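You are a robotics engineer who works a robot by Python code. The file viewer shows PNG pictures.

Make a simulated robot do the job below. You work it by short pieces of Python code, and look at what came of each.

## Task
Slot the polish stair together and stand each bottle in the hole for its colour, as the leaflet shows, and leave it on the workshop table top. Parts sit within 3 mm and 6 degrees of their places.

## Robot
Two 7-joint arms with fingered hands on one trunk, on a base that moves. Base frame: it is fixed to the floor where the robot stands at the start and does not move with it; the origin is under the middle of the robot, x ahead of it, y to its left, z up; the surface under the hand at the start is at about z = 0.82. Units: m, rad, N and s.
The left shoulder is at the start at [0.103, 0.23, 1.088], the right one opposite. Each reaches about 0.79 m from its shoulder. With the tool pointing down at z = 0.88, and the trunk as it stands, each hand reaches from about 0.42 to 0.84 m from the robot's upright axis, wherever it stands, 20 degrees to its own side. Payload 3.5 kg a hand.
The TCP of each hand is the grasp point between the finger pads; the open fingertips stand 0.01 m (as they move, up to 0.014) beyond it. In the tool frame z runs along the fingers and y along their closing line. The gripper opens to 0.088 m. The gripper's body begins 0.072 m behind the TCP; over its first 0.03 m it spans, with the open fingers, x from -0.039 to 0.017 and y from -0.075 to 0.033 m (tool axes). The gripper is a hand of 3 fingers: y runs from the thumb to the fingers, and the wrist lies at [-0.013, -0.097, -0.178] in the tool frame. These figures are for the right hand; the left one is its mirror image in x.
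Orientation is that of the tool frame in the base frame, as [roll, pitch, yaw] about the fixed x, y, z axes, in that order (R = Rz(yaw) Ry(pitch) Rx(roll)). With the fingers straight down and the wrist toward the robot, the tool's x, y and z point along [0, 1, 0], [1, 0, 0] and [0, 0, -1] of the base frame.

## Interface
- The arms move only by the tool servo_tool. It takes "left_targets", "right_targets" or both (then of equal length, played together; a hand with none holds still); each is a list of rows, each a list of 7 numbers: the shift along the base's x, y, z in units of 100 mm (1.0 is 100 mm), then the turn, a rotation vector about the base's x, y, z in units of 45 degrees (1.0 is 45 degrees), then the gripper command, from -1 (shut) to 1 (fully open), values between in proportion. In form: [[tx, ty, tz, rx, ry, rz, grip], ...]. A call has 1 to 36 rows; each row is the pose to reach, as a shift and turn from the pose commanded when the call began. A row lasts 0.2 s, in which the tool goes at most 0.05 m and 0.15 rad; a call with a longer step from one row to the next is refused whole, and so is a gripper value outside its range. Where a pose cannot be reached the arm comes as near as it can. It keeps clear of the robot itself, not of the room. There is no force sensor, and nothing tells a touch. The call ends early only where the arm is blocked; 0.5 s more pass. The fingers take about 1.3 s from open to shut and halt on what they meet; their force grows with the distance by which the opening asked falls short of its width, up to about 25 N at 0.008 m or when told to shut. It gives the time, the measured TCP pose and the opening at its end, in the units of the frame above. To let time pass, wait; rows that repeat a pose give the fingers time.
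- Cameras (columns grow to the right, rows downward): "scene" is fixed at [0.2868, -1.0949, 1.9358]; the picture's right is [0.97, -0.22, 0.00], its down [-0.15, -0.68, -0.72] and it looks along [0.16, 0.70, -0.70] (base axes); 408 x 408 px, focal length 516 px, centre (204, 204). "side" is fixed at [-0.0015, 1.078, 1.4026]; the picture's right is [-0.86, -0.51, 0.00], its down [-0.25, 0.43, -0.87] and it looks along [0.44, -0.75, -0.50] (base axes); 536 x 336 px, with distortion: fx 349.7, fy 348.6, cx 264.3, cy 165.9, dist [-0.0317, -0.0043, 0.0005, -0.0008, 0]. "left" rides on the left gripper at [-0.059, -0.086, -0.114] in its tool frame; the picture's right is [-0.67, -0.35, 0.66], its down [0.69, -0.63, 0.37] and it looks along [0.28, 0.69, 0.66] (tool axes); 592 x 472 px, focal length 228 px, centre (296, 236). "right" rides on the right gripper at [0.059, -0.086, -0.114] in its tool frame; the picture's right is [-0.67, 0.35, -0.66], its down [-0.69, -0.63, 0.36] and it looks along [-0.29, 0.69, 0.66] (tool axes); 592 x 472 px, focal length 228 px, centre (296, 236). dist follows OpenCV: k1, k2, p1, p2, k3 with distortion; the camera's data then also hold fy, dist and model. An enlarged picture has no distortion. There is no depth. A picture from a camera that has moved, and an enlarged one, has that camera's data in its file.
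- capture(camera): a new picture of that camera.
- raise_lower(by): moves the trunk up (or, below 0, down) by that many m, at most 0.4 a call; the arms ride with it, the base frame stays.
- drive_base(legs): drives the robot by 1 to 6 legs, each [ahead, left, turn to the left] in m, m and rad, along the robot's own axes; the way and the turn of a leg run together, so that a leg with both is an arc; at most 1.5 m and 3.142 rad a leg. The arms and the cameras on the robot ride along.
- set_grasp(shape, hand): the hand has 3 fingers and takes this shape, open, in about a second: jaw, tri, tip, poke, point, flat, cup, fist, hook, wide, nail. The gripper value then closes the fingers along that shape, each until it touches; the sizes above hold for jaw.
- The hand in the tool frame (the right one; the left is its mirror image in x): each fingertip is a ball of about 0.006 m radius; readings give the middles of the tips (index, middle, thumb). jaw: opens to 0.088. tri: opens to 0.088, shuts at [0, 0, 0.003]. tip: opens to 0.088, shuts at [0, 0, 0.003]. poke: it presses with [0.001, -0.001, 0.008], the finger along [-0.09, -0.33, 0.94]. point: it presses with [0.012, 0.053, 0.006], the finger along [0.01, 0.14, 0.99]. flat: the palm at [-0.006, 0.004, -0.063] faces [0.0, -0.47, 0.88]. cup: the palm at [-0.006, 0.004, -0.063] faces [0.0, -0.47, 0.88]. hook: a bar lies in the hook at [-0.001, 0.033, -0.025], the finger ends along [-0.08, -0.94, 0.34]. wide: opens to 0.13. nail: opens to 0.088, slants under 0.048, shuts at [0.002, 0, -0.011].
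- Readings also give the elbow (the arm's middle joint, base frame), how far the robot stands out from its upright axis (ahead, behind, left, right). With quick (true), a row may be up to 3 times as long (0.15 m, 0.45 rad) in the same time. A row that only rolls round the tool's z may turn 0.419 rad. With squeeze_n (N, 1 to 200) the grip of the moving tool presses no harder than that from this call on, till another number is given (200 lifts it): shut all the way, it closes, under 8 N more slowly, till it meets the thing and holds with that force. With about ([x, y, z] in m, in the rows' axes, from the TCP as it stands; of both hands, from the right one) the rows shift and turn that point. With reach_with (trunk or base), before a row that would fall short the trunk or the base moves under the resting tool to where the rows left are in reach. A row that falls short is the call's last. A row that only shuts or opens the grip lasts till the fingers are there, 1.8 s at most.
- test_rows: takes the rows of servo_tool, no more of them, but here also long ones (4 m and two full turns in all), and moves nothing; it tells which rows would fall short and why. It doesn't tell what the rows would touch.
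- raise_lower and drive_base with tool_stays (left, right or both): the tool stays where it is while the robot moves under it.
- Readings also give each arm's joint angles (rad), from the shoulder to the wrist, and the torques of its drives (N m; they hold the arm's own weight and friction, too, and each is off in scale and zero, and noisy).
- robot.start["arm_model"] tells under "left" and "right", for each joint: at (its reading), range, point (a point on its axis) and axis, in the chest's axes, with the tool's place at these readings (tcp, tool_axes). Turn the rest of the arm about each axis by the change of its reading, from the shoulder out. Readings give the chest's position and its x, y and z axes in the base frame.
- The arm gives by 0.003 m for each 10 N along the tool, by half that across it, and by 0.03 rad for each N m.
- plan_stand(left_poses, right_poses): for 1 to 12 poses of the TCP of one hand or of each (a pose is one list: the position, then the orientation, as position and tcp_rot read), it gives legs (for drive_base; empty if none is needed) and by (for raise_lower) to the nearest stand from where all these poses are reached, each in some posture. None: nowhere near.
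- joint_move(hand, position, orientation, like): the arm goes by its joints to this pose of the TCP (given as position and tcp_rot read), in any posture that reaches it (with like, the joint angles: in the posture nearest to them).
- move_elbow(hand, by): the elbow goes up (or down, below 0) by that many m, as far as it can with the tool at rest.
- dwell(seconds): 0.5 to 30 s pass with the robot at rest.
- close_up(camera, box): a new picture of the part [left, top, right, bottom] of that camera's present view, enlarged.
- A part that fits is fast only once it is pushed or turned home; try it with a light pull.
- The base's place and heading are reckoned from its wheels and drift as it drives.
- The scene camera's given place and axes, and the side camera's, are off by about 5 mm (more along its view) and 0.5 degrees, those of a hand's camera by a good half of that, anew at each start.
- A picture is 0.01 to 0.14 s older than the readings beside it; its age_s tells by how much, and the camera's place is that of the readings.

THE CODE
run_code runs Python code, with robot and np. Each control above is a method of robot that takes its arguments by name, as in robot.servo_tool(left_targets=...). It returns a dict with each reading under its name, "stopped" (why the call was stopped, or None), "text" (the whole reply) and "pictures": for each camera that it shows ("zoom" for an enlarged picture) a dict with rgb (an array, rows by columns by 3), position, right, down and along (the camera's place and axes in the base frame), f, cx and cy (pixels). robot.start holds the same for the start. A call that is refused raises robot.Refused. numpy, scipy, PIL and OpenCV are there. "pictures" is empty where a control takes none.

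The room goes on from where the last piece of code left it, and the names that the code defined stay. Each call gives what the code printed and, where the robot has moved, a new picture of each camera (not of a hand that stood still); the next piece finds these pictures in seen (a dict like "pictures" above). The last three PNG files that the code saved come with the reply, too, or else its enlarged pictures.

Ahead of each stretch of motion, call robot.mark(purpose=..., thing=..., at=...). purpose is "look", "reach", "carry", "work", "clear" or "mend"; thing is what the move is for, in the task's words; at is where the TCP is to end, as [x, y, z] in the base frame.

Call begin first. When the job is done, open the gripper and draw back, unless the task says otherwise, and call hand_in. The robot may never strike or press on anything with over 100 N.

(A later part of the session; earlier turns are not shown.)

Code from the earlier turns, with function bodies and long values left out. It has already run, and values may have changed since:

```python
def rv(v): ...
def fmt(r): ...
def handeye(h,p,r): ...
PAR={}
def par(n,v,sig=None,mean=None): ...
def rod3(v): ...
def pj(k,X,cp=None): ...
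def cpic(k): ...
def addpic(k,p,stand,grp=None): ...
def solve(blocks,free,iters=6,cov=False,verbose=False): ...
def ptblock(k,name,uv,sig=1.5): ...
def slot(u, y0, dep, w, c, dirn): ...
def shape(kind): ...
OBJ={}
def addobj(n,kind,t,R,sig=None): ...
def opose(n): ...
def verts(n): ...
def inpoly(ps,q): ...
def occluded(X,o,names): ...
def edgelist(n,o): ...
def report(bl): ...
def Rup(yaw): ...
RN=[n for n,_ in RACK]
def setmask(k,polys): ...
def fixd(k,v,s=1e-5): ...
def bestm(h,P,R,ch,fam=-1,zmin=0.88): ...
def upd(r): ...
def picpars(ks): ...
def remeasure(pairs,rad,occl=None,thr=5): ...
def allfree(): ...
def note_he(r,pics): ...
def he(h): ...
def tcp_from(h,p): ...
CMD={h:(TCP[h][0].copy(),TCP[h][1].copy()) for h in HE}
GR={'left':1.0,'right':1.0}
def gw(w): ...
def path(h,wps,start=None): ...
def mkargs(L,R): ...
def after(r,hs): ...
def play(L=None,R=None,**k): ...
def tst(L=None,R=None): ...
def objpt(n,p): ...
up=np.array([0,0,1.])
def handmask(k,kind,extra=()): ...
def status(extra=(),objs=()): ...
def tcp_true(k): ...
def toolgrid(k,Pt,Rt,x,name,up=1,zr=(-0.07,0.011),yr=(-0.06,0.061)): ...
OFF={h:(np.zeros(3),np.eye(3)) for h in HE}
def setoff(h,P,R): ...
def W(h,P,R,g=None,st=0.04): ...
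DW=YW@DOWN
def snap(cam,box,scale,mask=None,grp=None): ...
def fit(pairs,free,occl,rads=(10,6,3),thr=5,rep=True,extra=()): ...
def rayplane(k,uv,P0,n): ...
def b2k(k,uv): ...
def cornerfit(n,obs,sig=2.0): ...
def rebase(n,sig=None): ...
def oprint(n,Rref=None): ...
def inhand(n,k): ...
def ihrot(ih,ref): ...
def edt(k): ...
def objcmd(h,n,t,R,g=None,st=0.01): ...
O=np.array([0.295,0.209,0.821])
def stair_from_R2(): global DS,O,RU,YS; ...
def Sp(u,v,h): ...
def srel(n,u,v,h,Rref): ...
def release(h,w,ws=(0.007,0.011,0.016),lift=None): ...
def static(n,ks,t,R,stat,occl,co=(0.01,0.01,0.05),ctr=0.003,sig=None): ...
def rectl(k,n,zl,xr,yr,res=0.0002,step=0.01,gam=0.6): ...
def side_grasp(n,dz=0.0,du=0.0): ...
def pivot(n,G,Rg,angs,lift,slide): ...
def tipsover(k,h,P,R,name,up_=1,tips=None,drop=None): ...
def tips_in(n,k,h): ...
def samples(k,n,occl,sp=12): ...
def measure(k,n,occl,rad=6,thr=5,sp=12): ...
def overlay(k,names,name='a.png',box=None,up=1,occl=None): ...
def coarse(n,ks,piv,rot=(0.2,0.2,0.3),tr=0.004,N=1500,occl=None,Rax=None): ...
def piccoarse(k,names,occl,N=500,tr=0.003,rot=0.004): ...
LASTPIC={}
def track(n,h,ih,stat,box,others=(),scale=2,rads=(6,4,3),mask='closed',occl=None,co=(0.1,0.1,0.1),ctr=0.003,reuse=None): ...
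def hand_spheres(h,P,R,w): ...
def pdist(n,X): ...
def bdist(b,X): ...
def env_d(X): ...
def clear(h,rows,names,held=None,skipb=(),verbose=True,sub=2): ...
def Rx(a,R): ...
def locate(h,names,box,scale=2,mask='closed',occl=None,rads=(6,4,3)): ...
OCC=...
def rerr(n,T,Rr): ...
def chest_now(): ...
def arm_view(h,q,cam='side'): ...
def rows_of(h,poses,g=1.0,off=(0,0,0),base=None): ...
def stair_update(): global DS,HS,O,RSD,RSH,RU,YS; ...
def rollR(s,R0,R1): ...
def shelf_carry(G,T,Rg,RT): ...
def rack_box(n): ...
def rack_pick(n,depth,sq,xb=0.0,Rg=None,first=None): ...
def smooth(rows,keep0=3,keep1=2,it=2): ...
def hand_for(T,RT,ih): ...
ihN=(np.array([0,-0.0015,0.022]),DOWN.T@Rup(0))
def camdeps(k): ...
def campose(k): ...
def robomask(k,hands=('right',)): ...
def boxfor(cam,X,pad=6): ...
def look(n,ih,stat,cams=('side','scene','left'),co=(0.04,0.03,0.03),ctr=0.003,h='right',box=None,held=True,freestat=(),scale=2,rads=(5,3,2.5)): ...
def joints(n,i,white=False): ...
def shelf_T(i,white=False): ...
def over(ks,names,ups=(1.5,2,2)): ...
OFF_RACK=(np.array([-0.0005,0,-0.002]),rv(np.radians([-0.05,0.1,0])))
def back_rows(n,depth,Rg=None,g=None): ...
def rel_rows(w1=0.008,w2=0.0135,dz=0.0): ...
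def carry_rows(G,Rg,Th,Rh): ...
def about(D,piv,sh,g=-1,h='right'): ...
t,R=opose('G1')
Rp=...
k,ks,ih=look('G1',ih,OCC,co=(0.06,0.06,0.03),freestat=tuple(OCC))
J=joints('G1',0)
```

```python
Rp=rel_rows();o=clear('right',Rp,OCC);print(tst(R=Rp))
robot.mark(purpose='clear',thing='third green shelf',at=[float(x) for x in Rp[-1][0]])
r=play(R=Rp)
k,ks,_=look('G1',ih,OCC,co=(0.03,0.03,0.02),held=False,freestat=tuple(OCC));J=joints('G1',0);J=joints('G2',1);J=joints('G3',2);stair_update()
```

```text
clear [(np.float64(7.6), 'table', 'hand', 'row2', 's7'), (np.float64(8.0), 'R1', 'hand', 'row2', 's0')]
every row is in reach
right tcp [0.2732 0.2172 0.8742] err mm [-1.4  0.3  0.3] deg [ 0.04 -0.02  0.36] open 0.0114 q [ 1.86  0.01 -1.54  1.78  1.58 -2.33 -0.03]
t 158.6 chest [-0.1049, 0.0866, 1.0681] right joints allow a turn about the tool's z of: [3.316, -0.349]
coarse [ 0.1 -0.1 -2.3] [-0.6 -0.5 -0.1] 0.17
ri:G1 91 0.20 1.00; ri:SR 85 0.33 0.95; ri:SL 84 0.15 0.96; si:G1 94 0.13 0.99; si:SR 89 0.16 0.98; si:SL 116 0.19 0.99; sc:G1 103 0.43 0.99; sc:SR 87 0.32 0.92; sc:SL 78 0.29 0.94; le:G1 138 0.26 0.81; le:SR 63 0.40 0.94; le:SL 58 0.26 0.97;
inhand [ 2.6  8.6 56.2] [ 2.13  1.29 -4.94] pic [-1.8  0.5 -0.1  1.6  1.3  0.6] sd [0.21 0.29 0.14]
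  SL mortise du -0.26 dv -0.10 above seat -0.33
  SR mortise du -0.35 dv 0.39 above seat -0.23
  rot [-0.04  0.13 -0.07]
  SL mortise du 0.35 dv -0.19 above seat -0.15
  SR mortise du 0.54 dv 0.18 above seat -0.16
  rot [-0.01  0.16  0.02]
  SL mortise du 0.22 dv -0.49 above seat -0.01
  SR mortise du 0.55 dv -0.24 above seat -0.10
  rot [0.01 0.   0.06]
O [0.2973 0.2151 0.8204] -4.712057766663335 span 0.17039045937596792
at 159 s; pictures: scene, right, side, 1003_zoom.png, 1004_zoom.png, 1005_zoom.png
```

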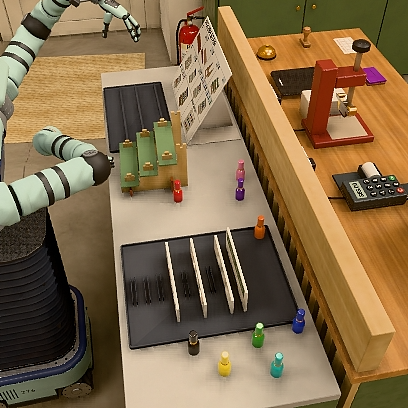

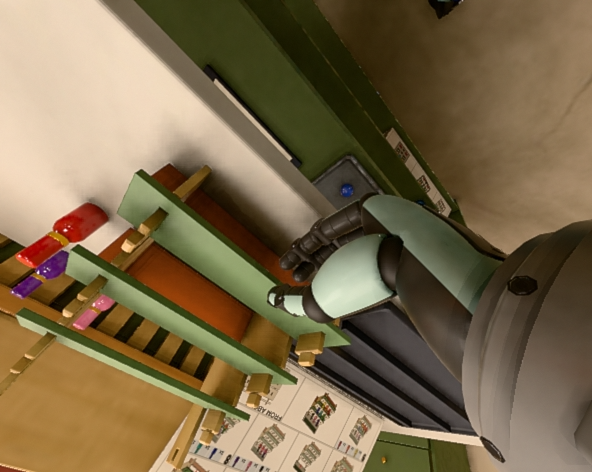

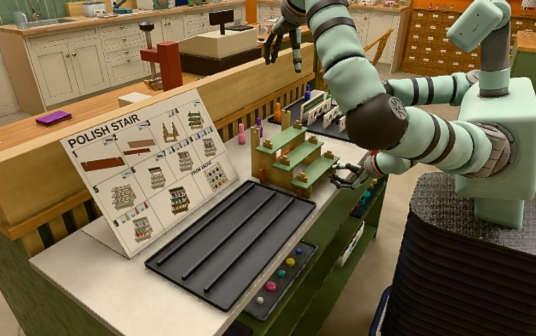

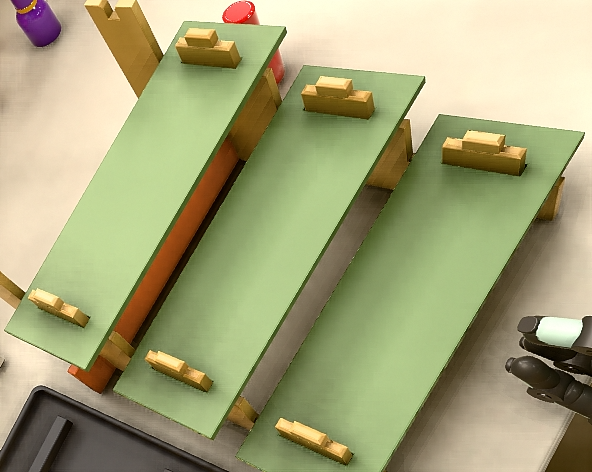

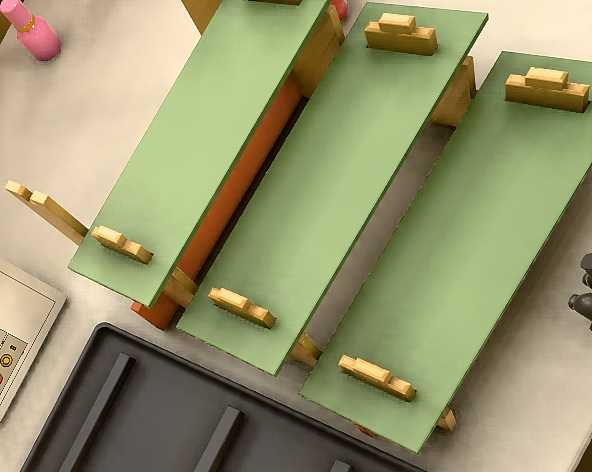

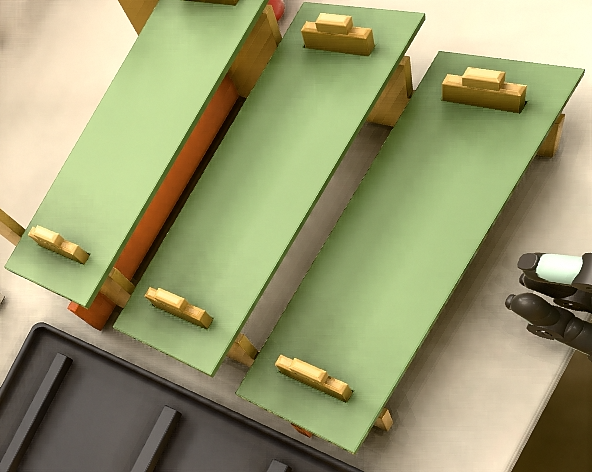

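```python
OCC.append('G1')
def back_rows(n,depth,Rg=None,g=None):
    Rg=DW if Rg is None else Rg
    H={'green':0.028,'white':0.028,'sign':0.08}[OBJ[n]['kind']]
    G=objpt(n,[0,H-depth,0])-Rg@np.array([0,0,0.003])
    P0,R0=CMD['right'];P0=P0-OFF['right'][0];Rh=R0@OFF['right'][1].T
    OFF['right']=OFF_RACK
    g=gw(0.0135) if g is None else g
    pts=[(np.array([P0[0]-0.004,P0[1]-0.015,max(P0[2]+0.035,0.965)]),0.97,0.03),(np.array([min(0.36,P0[0]+0.02),0.13,1.02]),0.86,0.04),(np.array([min(0.35,P0[0]+0.045),0.05,1.045]),0.72,0.04),(np.array([0.2*G[0]+0.275,-0.06,1.045]),0.5,0.04),(np.array([0.5*G[0]+0.18,-0.17,1.02]),0.26,0.04),(G+0.085*up+[0.15*(0.36-G[0]),0.02,0],0.05,0.04),(G+0.05*up,0,0.025),(G+0.026*up,0,0.012)]
    return G,smooth(path('right',[W('right',p,rollR(s,Rg,Rh),g,st) for p,s,st in pts]),1,2)
def rack_pick(n,depth,sq,xb=0.0,Rg=None,first=None):
    Rg=DW if Rg is None else Rg
    H={'green':0.028,'white':0.028,'sign':0.08}[OBJ[n]['kind']]
    G=objpt(n,[0,H-depth,xb])-Rg@np.array([0,0,0.003])
    k,P,R,bl=locate('right',RN,rack_box(n),2);e=(P-G)*1000;print('pre',e.round(1))
    o=OFF['right'][0];OFF['right']=(np.array([0.5*(o[0]+0.0003),0.25*o[1],0.4*o[2]-0.0004]),OFF['right'][1])
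    r=play(R=path('right',[W('right',G+(depth+0.004)*up,Rg,None,0.008),W('right',G,Rg,None,0.005)]))
    k,P,R,bl=locate('right',RN,rack_box(n),2);e=(P-G)*1000;print('at',e.round(1));tips_in(n,k,'right')
    if np.abs(e).max()>3.5: return G,None
    w=W('right',G,Rg);w=(0.4*CMD['right'][0]+0.6*w[0],w[1])
    r=play(R=[(w[0],w[1],GR['right']),(w[0],w[1],-1)],squeeze_n=sq);print(r['right_fingertips'])
    return G,r
G,Rp=back_rows('w1',0.007,g=gw(0.016));print(G,len(Rp));s=tst(R=Rp);print(s);o=clear('right',Rp,OCC+RN)
if 'every row' in s and o[0][0]>5:
    robot.mark(purpose='reach',thing='first white hole plate',at=[float(x) for x in G])
    r=play(R=Rp)
    G,r=rack_pick('w1',0.007,9)
```

```text
[ 0.3813 -0.271   0.8772] 31
every row is in reach
clear [(np.float64(14.5), 'w1', 'hand', 'row31', 's24'), (np.float64(15.8), 'G1', 'hand', 'row1', 's0')]
right tcp [ 0.3821 -0.2701  0.9044] err mm [1.3 0.9 3.2] deg [ 0.02 -0.   -0.13] open 0.0141 q [ 1.35  1.72 -1.16  2.06  1.5  -1.09  1.23]
t 165.8 chest [-0.1058, 0.0845, 1.069] right joints allow a turn about the tool's z of: [1.222, -1.92]
('ri198', 'w1') 155 / 168 med 0.13 inl 1.00 | ('ri198', 'w2') 102 / 110 med 0.19 inl 1.00 | ('ri198', 'w3') 90 / 90 med 0.26 inl 0.99 | ('ri198', 'sign') 38 / 42 med 0.48 inl 1.00 | 
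ri198 true tcp [ 0.3812 -0.2714  0.9036] pic [-0.7 -1.1 -0.8 -0.8  0.8 -1.5]
off right [-0.4  0.4 -2.3] [-0.04  0.02 -0.22]
pre [-0.1 -0.4 26.3]
right tcp [ 0.3814 -0.2715  0.8773] err mm [ 0.1 -0.5  1.4] deg [0.04 0.06 0.18] open 0.0141 q [ 1.29  1.7  -1.17  2.06  1.41 -1.03  1.25]
t 167.1 chest [-0.1057, 0.0844, 1.069] right joints allow a turn about the tool's z of: [1.222, -1.92]
('ri199', 'w1') 154 / 164 med 0.10 inl 1.00 | ('ri199', 'w2') 103 / 109 med 0.17 inl 0.99 | ('ri199', 'w3') 105 / 105 med 0.37 inl 0.97 | ('ri199', 'sign') 38 / 41 med 0.61 inl 0.87 | 
ri199 true tcp [ 0.3809 -0.2714  0.8783] pic [-0.4  0.3  1.  -1.1  0.1 -0.7]
off right [ 0.4  0.4 -2.5] [-0.06  0.02  0.14]
at [-0.4 -0.3  1.1]
tips in part frame [array([ 5.7, 21.4, 13.7]), array([-10.2,  22.3,  13.4]), array([  0.1,  21.8, -14.7])]
right tcp [ 0.383  -0.2702  0.8775] err mm [1.5 0.6 2.3] deg [ 0.04  0.1  -0.08] open 0.0 q [ 1.29  1.69 -1.17  2.06  1.4  -1.04  1.27]
t 168.6 chest [-0.1057, 0.0846, 1.069] right joints allow a turn about the tool's z of: [1.222, -2.094]
[[0.0053, 0.0039, 0.0037], [-0.0093, 0.0045, 0.0029], [-0.0004, -0.0092, 0.0025]]
at 169 s; pictures: scene, right, side, 1011_zoom.png, 1014_zoom.png, 1015_zoom.png
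```

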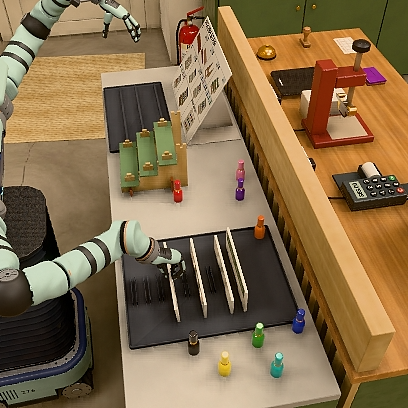

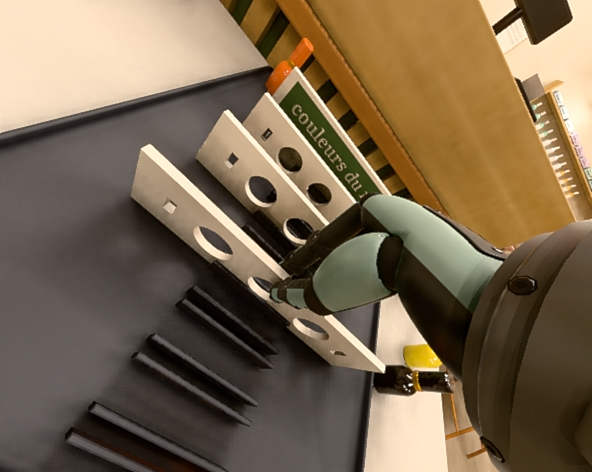

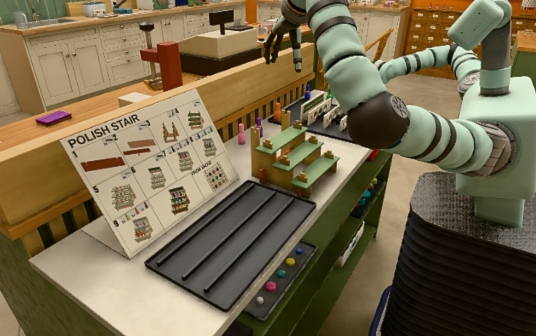

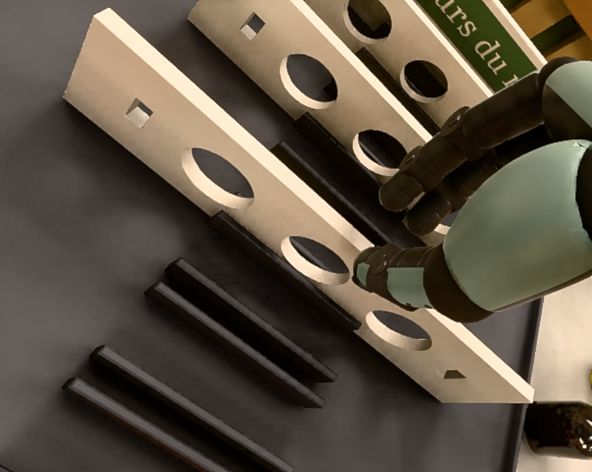

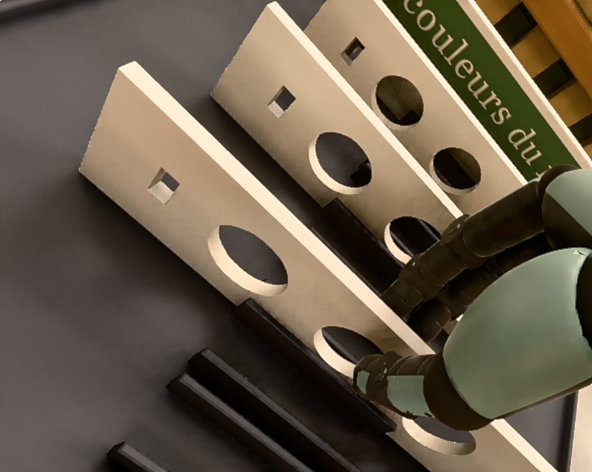

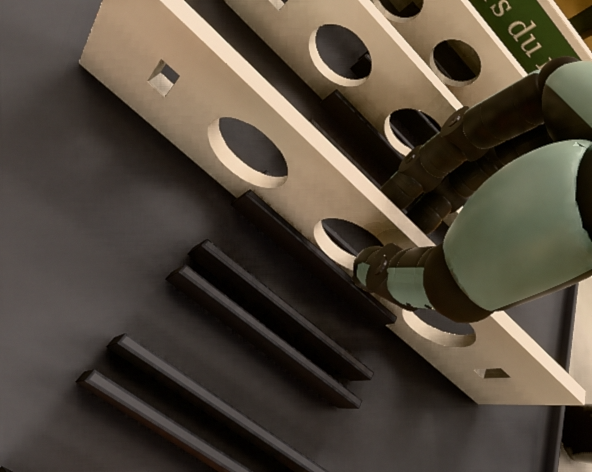

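```python
kh=snap('right',[40,230,340,472],2,None);PAR['pic_'+kh]=PAR['pic_'+LASTPIC['right']].copy()
OFF['right']=OFF_RACK
RN.remove('w1');ihW=(np.array([0.0005,-0.003,0.025]),rv(np.radians([-2,1.5,-3]))@ihN[1])
Th,Rh=hand_for(shelf_T(2,True)+YS@np.array([-0.016,0,0.032]),RSH,ihW)
Rp=carry_rows(G,DW,Th,Rh);print(len(Rp),Th);s=tst(R=Rp);print(s);o=clear('right',Rp,OCC+RN,held=('white',ihW,0.006))
if 'every row' in s and len(Rp)<=36:
    robot.mark(purpose='carry',thing='first white hole plate',at=[float(x) for x in hand_for(shelf_T(2,True),RSH,ihW)[0]])
    r=play(R=Rp);print(r['right_fingertips'])
    addobj('W3','white',shelf_T(2,True),RSH);OBJ['W3']['Rref']=RSH;LASTPIC.pop('right',None)
    k,ks,ih=look('W3',ihW,OCC,co=(0.12,0.14,0.1),ctr=0.004);joints('W3',2,True)
    over([k]+ks,['W3']+OCC)
```

```text
32 [0.4061 0.2062 0.9875]
every row is in reach
clear [(np.float64(2.4), 'table', 'load', 'row1', 's0'), (np.float64(15.1), 'SL', 'load', 'row32', 's2'), (np.float64(15.1), 'SR', 'load', 'row32', 's19'), (np.float64(29.4), 'G3', 'hand', 'row32', 's3')]
right tcp [0.4068 0.2076 0.987 ] err mm [1.2 1.4 1.6] deg [ 0.11 -0.07  0.18] open 0.0 q [ 1.84  0.19 -1.25  1.57  1.35 -2.18 -0.65]
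t 176.0 chest [-0.1042, 0.0858, 1.0677] right joints allow a turn about the tool's z of: [3.316, -0.698]
[[0.0054, 0.0045, 0.0041], [-0.0094, 0.0061, 0.003], [0.0005, -0.0085, 0.0031]]
coarse [-1.4  0.4 -0. ] [ 0.4 -1.5 -0.1] 0.2
ri:W3 168 0.32 0.99; ri:SR 60 0.33 0.85; ri:SL 14 0.35 0.93; si:W3 127 0.21 1.00; si:SR 56 0.28 0.95; si:SL 118 0.21 0.98; sc:W3 131 0.24 1.00; sc:SR 84 0.35 0.90; sc:SL 55 0.30 0.89; le:W3 197 0.14 0.98; le:SR 38 0.34 0.97; le:SL 47 0.16 0.94;
inhand [ 0.1 -3.4 23.7] [-0.11  1.33 -2.39] pic [-1.2 -0.6 -1.  -1.5  1.7  1.1] sd [0.07 0.07 0.07]
  SL mortise du -18.49 dv 0.99 above seat 31.62
  SR mortise du -17.61 dv 1.35 above seat 29.62
  rot [ 0.66 -1.8   0.27]
at 176 s; pictures: scene, right, side, a.png, b.png, c.png
```

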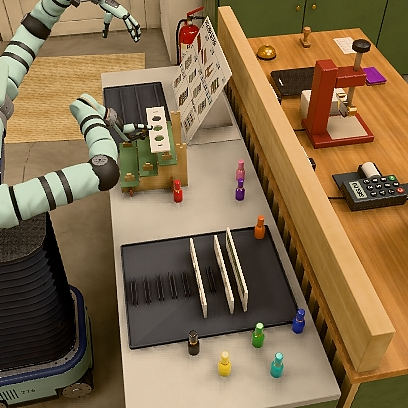

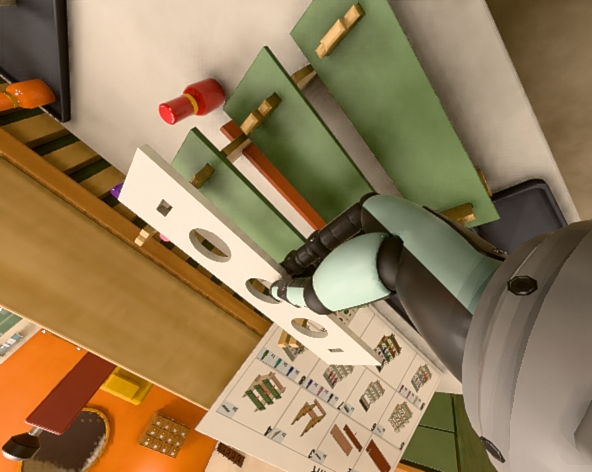

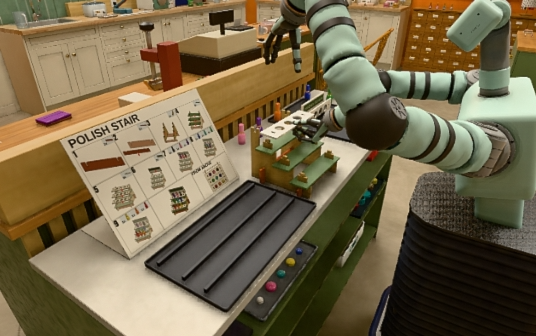

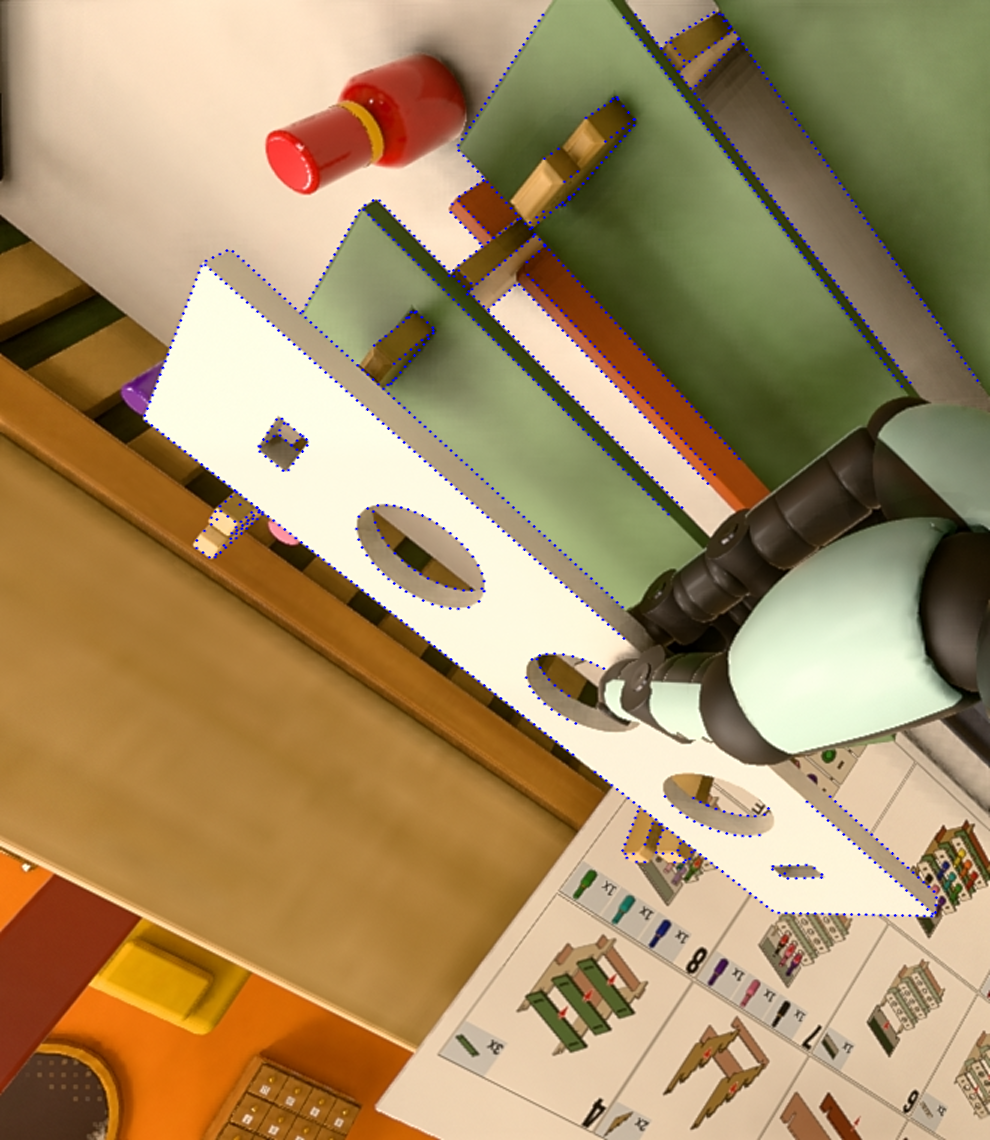

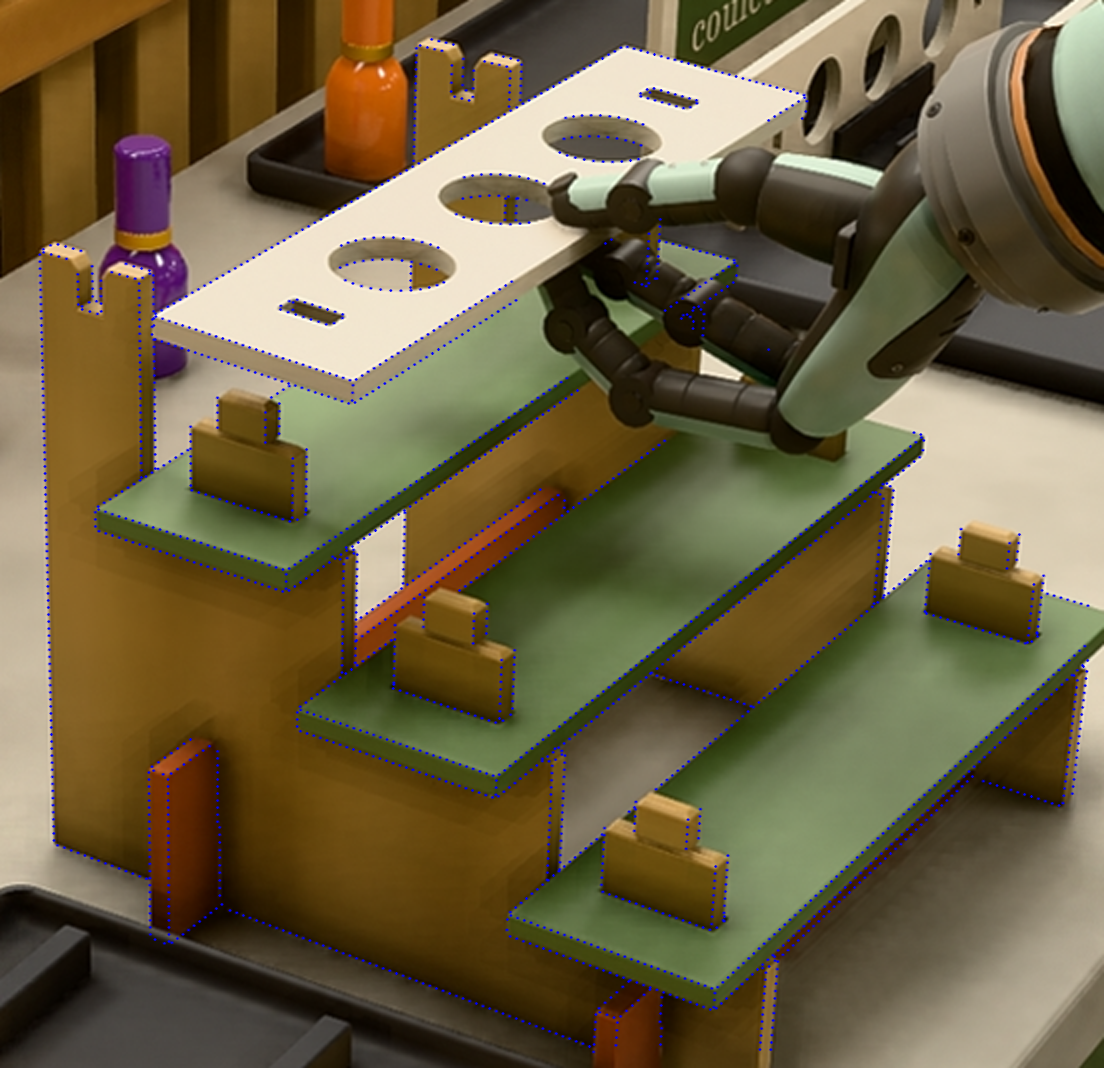

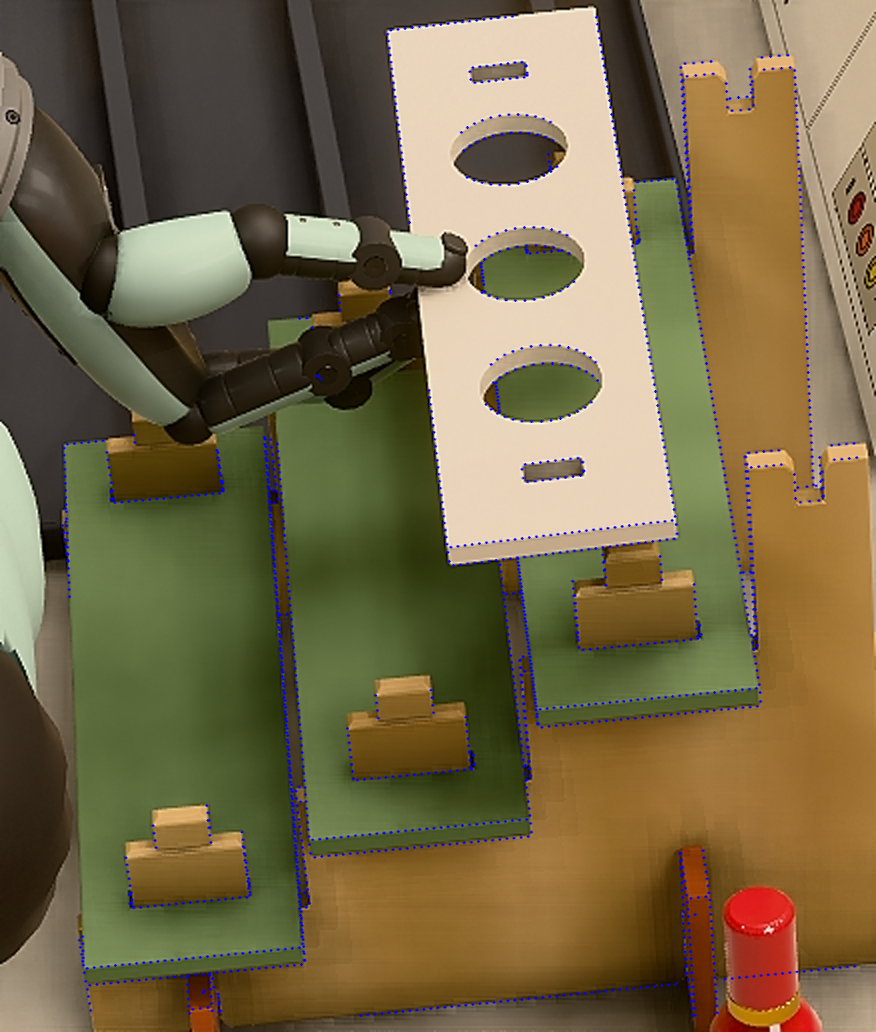

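```python
Rp=path('right',[objcmd('right','W3',shelf_T(2,True)+YS@np.array([-0.004,0,0.020]),RSH,-1,0.009),objcmd('right','W3',shelf_T(2,True)+YS@np.array([-0.0008,0,0.0145]),RSH,-1,0.004)])
o=clear('right',Rp,OCC,held=('white',ih,0.002))
r=play(R=Rp)
k,ks,ih=look('W3',ih,OCC);J=joints('W3',2,True)
```

```text
clear [(np.float64(-1.0), 'SL', 'load', 'row4', 's2'), (np.float64(0.1), 'SR', 'load', 'row4', 's19'), (np.float64(9.6), 'G3', 'hand', 'row4', 's5')]
right tcp [0.4246 0.2037 0.969 ] err mm [ 2.1  0.1 -1.1] deg [-0.1   0.13  0.1 ] open 0.0 q [ 1.81  0.19 -1.25  1.5   1.31 -2.09 -0.74]
t 177.0 chest [-0.1042, 0.0858, 1.0677] right joints allow a turn about the tool's z of: [3.142, -0.873]
coarse [ 0.  -0.1  0.1] [ 0.1 -0.   0. ] 0.13
ri:W3 168 0.35 1.00; ri:SR 65 0.34 0.92; ri:SL 25 0.43 0.88; si:W3 129 0.20 0.99; si:SR 60 0.24 0.97; si:SL 113 0.20 0.99; sc:W3 148 0.18 1.00; sc:SR 76 0.35 0.87; sc:SL 37 0.32 0.92; le:W3 194 0.12 0.98; le:SR 35 0.35 0.97; le:SL 43 0.22 0.93;
inhand [ 0.2 -3.4 23.8] [-0.11  1.35 -2.31] pic [-1.4 -0.   0.4  0.8 -0.9  1.5] sd [0.07 0.06 0.07]
  SL mortise du 0.25 dv -0.75 above seat 13.57
  SR mortise du 0.04 dv -0.46 above seat 13.56
  rot [-0.01  0.03 -0.08]
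at 177 s; pictures: scene, right, side, 1058_zoom.png, 1059_zoom.png, 1060_zoom.png
```

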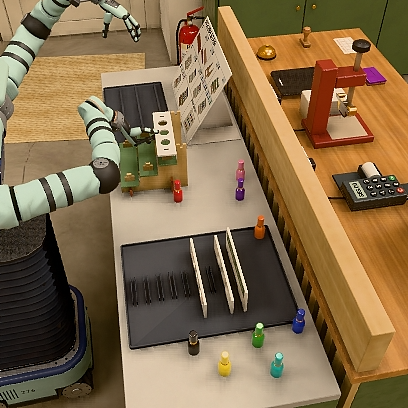

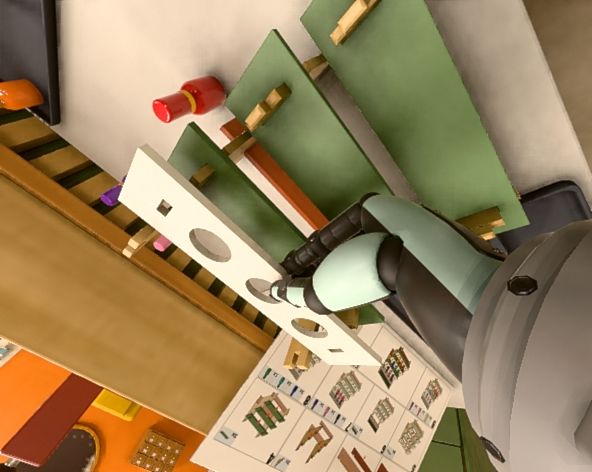

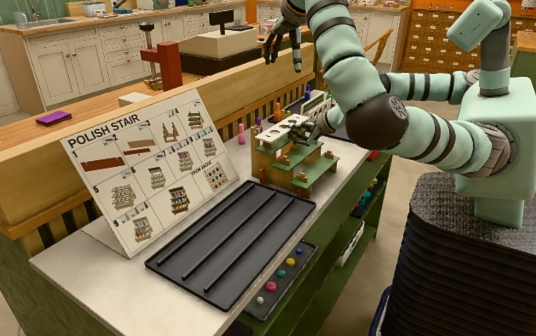

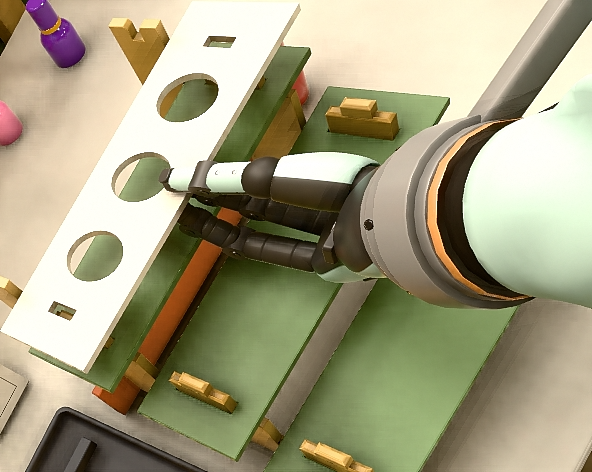

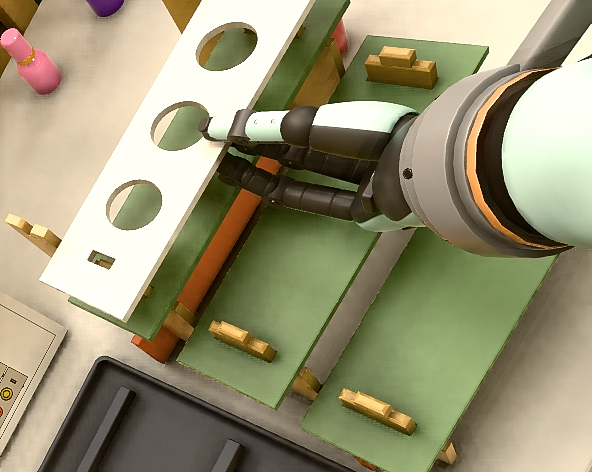

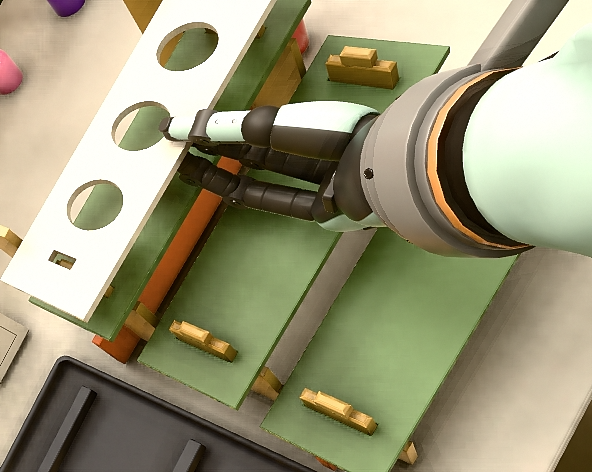

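```python
Rp=path('right',[objcmd('right','W3',shelf_T(2,True)+YS@np.array([0,0,0.011]),RSH,-1,0.004),objcmd('right','W3',shelf_T(2,True)+YS@np.array([0,0,0.0042]),RSH,-1,0.003)])
r=play(R=Rp)
k,ks,ih=look('W3',ih,OCC,co=(0.08,0.14,0.04),freestat=tuple(OCC));J=joints('W3',2,True);print(r['right_fingertips'])
```

```text
right tcp [0.4233 0.2047 0.9623] err mm [0.9 0.5 1.6] deg [-0.1   0.07  0.04] open 0.0 q [ 1.8   0.18 -1.27  1.5   1.29 -2.09 -0.73]
t 178.1 chest [-0.1039, 0.0857, 1.0677] right joints allow a turn about the tool's z of: [3.142, -0.873]
coarse [-0.1  0.1  0. ] [ 1.5 -3.   0.2] 0.16
ri:W3 169 0.27 1.00; ri:SR 72 0.34 0.96; ri:SL 32 0.47 0.97; si:W3 123 0.17 1.00; si:SR 64 0.18 0.95; si:SL 107 0.17 1.00; sc:W3 134 0.19 1.00; sc:SR 75 0.45 0.96; sc:SL 46 0.32 0.93; le:W3 194 0.16 0.95; le:SR 32 0.41 1.00; le:SL 46 0.25 0.89;
inhand [ 0.1 -4.3 23.8] [ 2.68  0.95 -0.52] pic [-0.8 -0.3 -1.3  0.6 -0.4  0.8] sd [0.21 0.28 0.13]
  SL mortise du -1.08 dv -0.40 above seat 8.90
  SR mortise du -0.30 dv 0.02 above seat 3.49
  rot [ 1.8  -2.8   0.25]
[[0.0054, 0.0045, 0.0041], [-0.0094, 0.0061, 0.003], [0.0012, -0.0082, 0.0032]]
at 178 s; pictures: scene, right, side, 1077_zoom.png, 1078_zoom.png, 1079_zoom.png
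```

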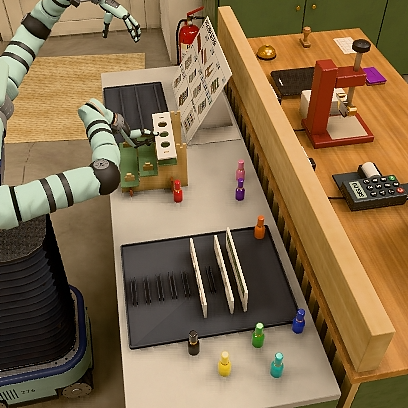

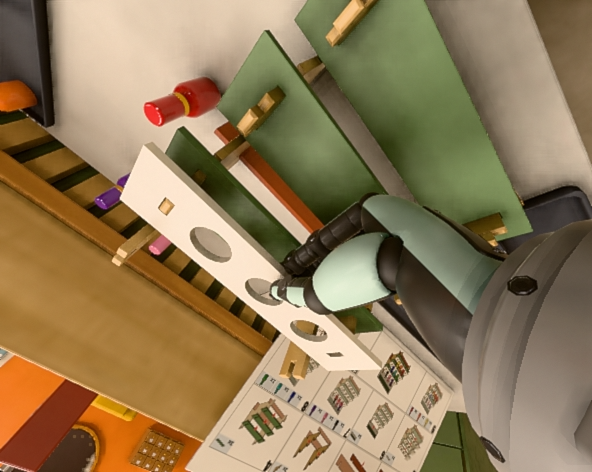

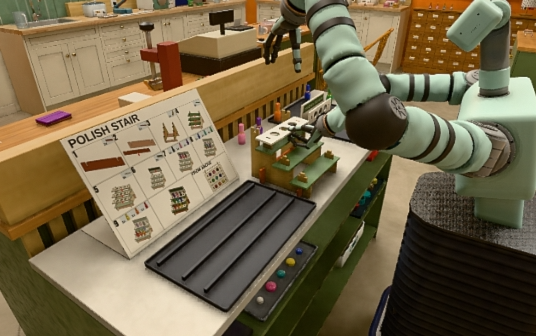

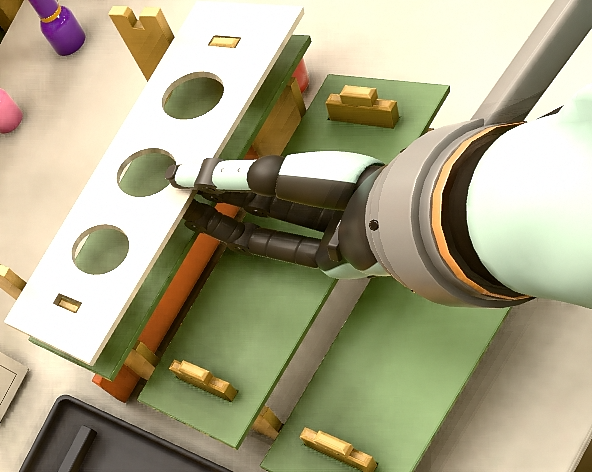

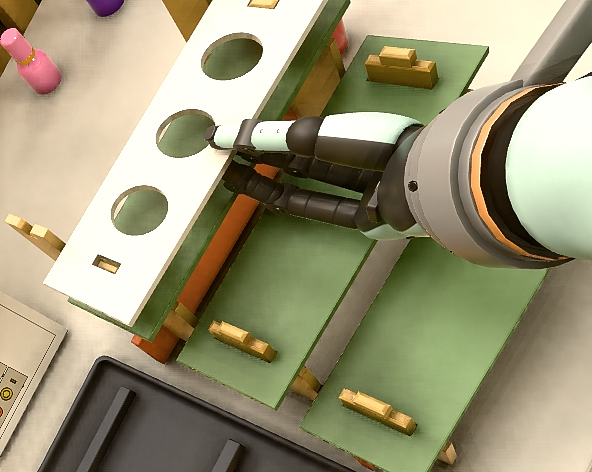

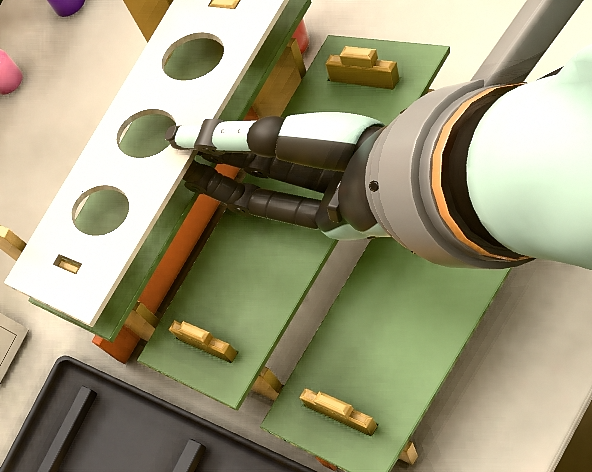

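```python
t,R=opose('W3')
Rp=[about(rv([0,0,np.radians(-0.25)]),t,YS@np.array([0.0009,0,0])),about(rv([0,0,np.radians(-0.3)]),t,YS@np.array([0.0011,0.0001,-0.001]))]
r=play(R=Rp)
k,ks,ih=look('W3',ih,OCC,co=(0.08,0.1,0.03),freestat=tuple(OCC));J=joints('W3',2,True);print(r['right_fingertips'])
```

```text
right tcp [0.4241 0.2051 0.9609] err mm [0.6 0.7 1.2] deg [0.07 0.01 0.46] open 0.0 q [ 1.8   0.18 -1.27  1.49  1.29 -2.08 -0.74]
t 178.9 chest [-0.1047, 0.0856, 1.0678] right joints allow a turn about the tool's z of: [3.142, -0.873]
coarse [-0.2  0.6 -0.1] [1.  0.1 0.1] 0.19
ri:W3 167 0.29 0.99; ri:SR 75 0.37 0.91; ri:SL 31 0.51 1.00; si:W3 121 0.21 0.98; si:SR 68 0.18 0.99; si:SL 110 0.23 0.98; sc:W3 135 0.15 1.00; sc:SR 77 0.47 0.92; sc:SL 47 0.38 0.91; le:W3 188 0.12 0.96; le:SR 35 0.44 0.97; le:SL 46 0.21 0.91;
inhand [-0.3 -4.2 23.6] [1.97 0.94 0.51] pic [-1.4  0.1 -0.8 -0.9  0.9 -0.5] sd [0.21 0.28 0.13]
  SL mortise du -1.31 dv -0.32 above seat 9.31
  SR mortise du -0.31 dv 0.30 above seat 0.61
  rot [ 2.92 -2.06  0.32]
[[0.0054, 0.0045, 0.0041], [-0.0099, 0.0047, 0.0022], [-0.0002, -0.008, 0.0029]]
at 179 s; pictures: scene, side, 1096_zoom.png, 1097_zoom.png, 1098_zoom.png
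```

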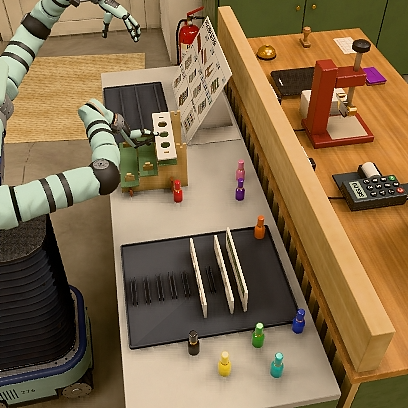

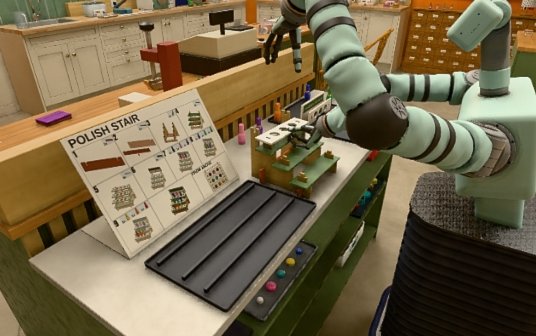

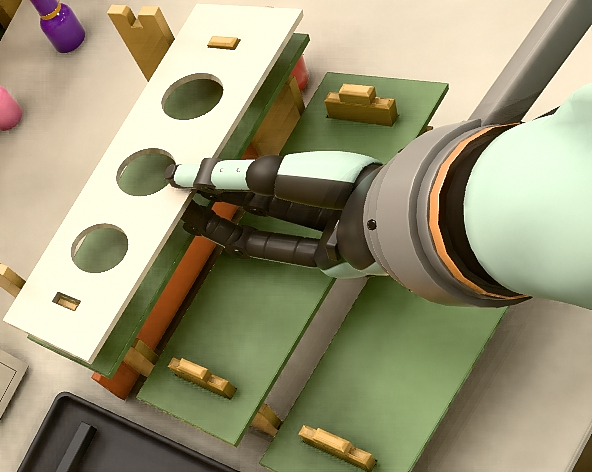

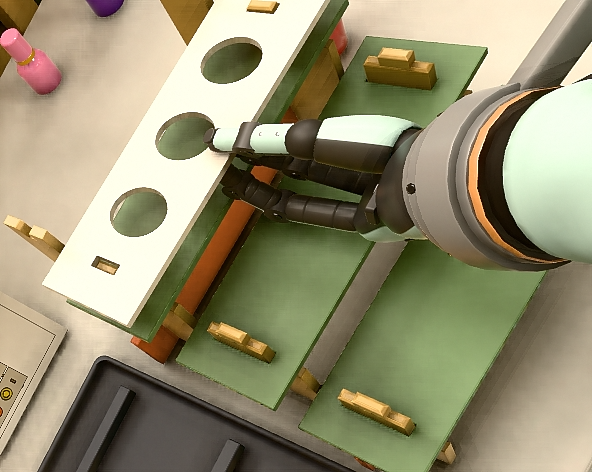

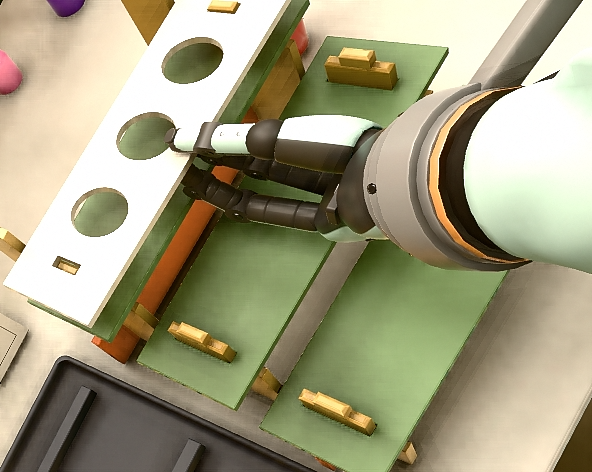

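```python
pv=objpt('W3',[0.085,0,0]);print(YS.T@(pv-O))
Rp=[about(rv([0,0,np.radians(-0.6)]),pv,0.0008*up),about(rv([0,0,np.radians(-1.0)]),pv,0.0008*up+YS@np.array([0.0002,0,0]))]
r=play(R=Rp)
k,ks,ih=look('W3',ih,OCC,co=(0.08,0.1,0.03),freestat=tuple(OCC));J=joints('W3',2,True);print(r['right_fingertips'])
```

```text
[ 0.1498 -0.084   0.1396]
right tcp [0.4256 0.2045 0.9627] err mm [ 0.4 -0.1  2.2] deg [0.09 0.19 0.43] open 0.0 q [ 1.8   0.17 -1.27  1.48  1.3  -2.09 -0.73]
t 179.8 chest [-0.1045, 0.0858, 1.0677] right joints allow a turn about the tool's z of: [3.142, -0.873]
coarse [ 0.2 -0.9  0.5] [-1.6  1.7  0.5] 0.28
ri:W3 166 0.31 1.00; ri:SR 72 0.30 0.96; ri:SL 30 0.31 0.97; si:W3 125 0.22 0.98; si:SR 70 0.20 0.97; si:SL 105 0.19 1.00; sc:W3 148 0.17 0.99; sc:SR 77 0.41 0.96; sc:SL 44 0.33 0.91; le:W3 186 0.12 0.97; le:SR 30 0.47 0.97; le:SL 45 0.27 0.93;
inhand [ 0.1 -3.9 23.6] [ 0.83  0.63 -1.45] pic [-1.4  0.7 -1.9 -0.7  1.4  0.8] sd [0.21 0.28 0.13]
  SL mortise du -0.30 dv 0.15 above seat 6.55
  SR mortise du -0.35 dv 0.42 above seat 3.68
  rot [ 0.95 -0.74 -0.3 ]
[[0.006, 0.0034, 0.0039], [-0.0087, 0.0048, 0.0017], [0.0006, -0.009, 0.0027]]
at 180 s; pictures: scene, right, side, 1115_zoom.png, 1116_zoom.png, 1117_zoom.png
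```

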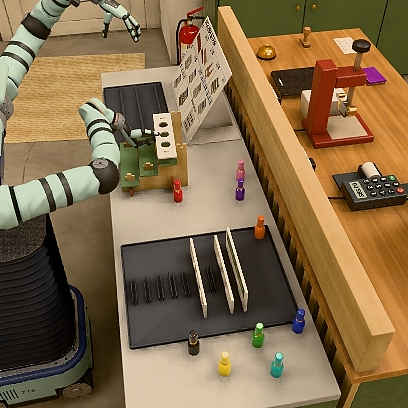

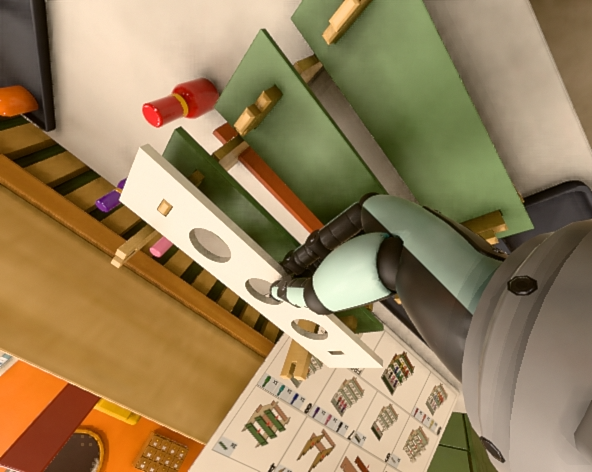

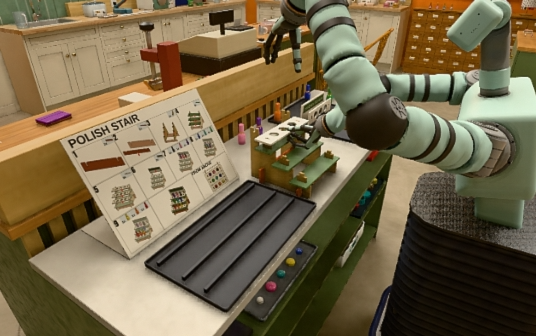

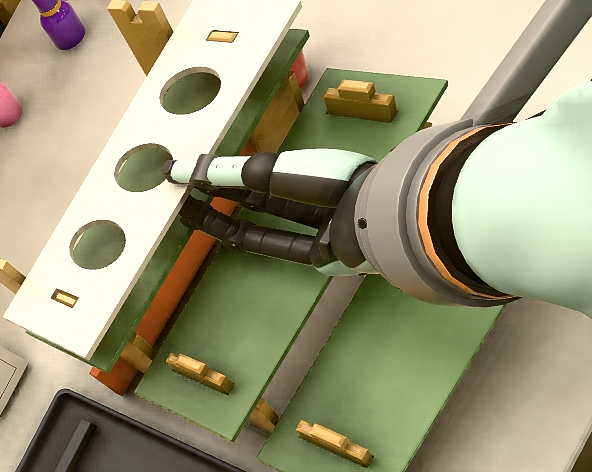

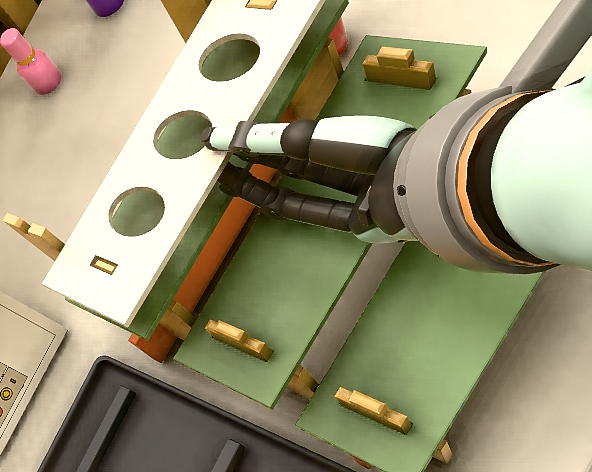

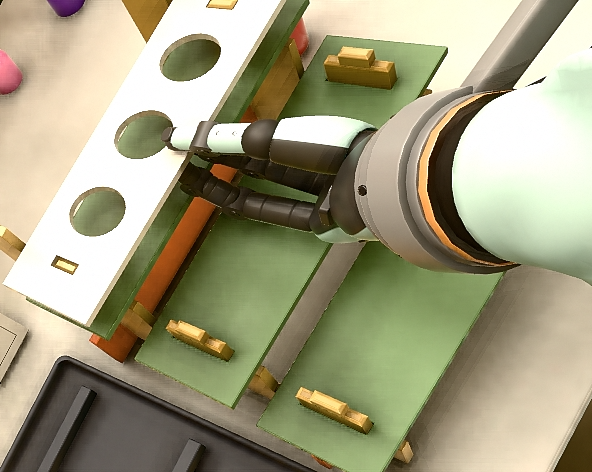

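```python
def rel_white():
    P,R=CMD['right'];u_=YS@np.array([1.,0,0])
    return [(P,R,gw(0.008)),(P-0.006*u_,R,gw(0.008)),(P-0.014*u_,R,gw(0.009)),(P-0.023*u_+0.003*up,R,gw(0.0135)),(P-0.032*u_+0.014*up,R,gw(0.0135))]
Rp=rel_white()
robot.mark(purpose='clear',thing='first white hole plate',at=[float(x) for x in Rp[-1][0]])
r=play(R=Rp)
OBJ['W3']['t0']=shelf_T(2,True);OBJ['W3']['R0']=RSH;par('o_W3',np.zeros(6),[0.02]*3+[0.3]*3)
k,ks,_=look('W3',ih,OCC,co=(0.05,0.05,0.02),held=False,freestat=tuple(OCC));J=joints('W3',2,True);J=joints('G3',2);stair_update()
```

```text
right tcp [0.3935 0.2087 0.9766] err mm [0.2 1.5 2.1] deg [-0.01  0.19 -0.  ] open 0.0129 q [ 1.84  0.16 -1.25  1.56  1.43 -2.25 -0.57]
t 182.0 chest [-0.1045, 0.0859, 1.0677] right joints allow a turn about the tool's z of: [3.316, -0.698]
coarse [-0.3  0.2  0.3] [-0.   0.1 -0.3] 0.11
ri:W3 134 0.27 0.98; ri:SR 74 0.33 0.93; ri:SL 25 0.34 0.96; si:W3 134 0.19 1.00; si:SR 64 0.19 0.97; si:SL 104 0.21 0.98; sc:W3 155 0.13 1.00; sc:SR 77 0.38 0.99; sc:SL 53 0.35 0.92; le:W3 195 0.12 0.98; le:SR 38 0.40 0.97; le:SL 49 0.26 0.86;
inhand [ 1.3 15.5 56.1] [ 0.05  0.25 -2.31] pic [-1.4 -0.3 -1.3 -0.5  1.7  1.3] sd [0.21 0.29 0.13]
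  SL mortise du -0.29 dv 0.21 above seat 0.09
  SR mortise du -0.40 dv 0.43 above seat 0.09
  rot [-0.01  0.04 -0.32]
  SL mortise du 0.53 dv -0.28 above seat 0.09
  SR mortise du 0.46 dv -0.09 above seat 0.16
  rot [-0.03  0.37 -0.31]
O [0.2985 0.2158 0.8204] -5.002642948574804 span 0.1702441602070802
at 182 s; pictures: scene, right, side, 1134_zoom.png, 1135_zoom.png, 1136_zoom.png
```

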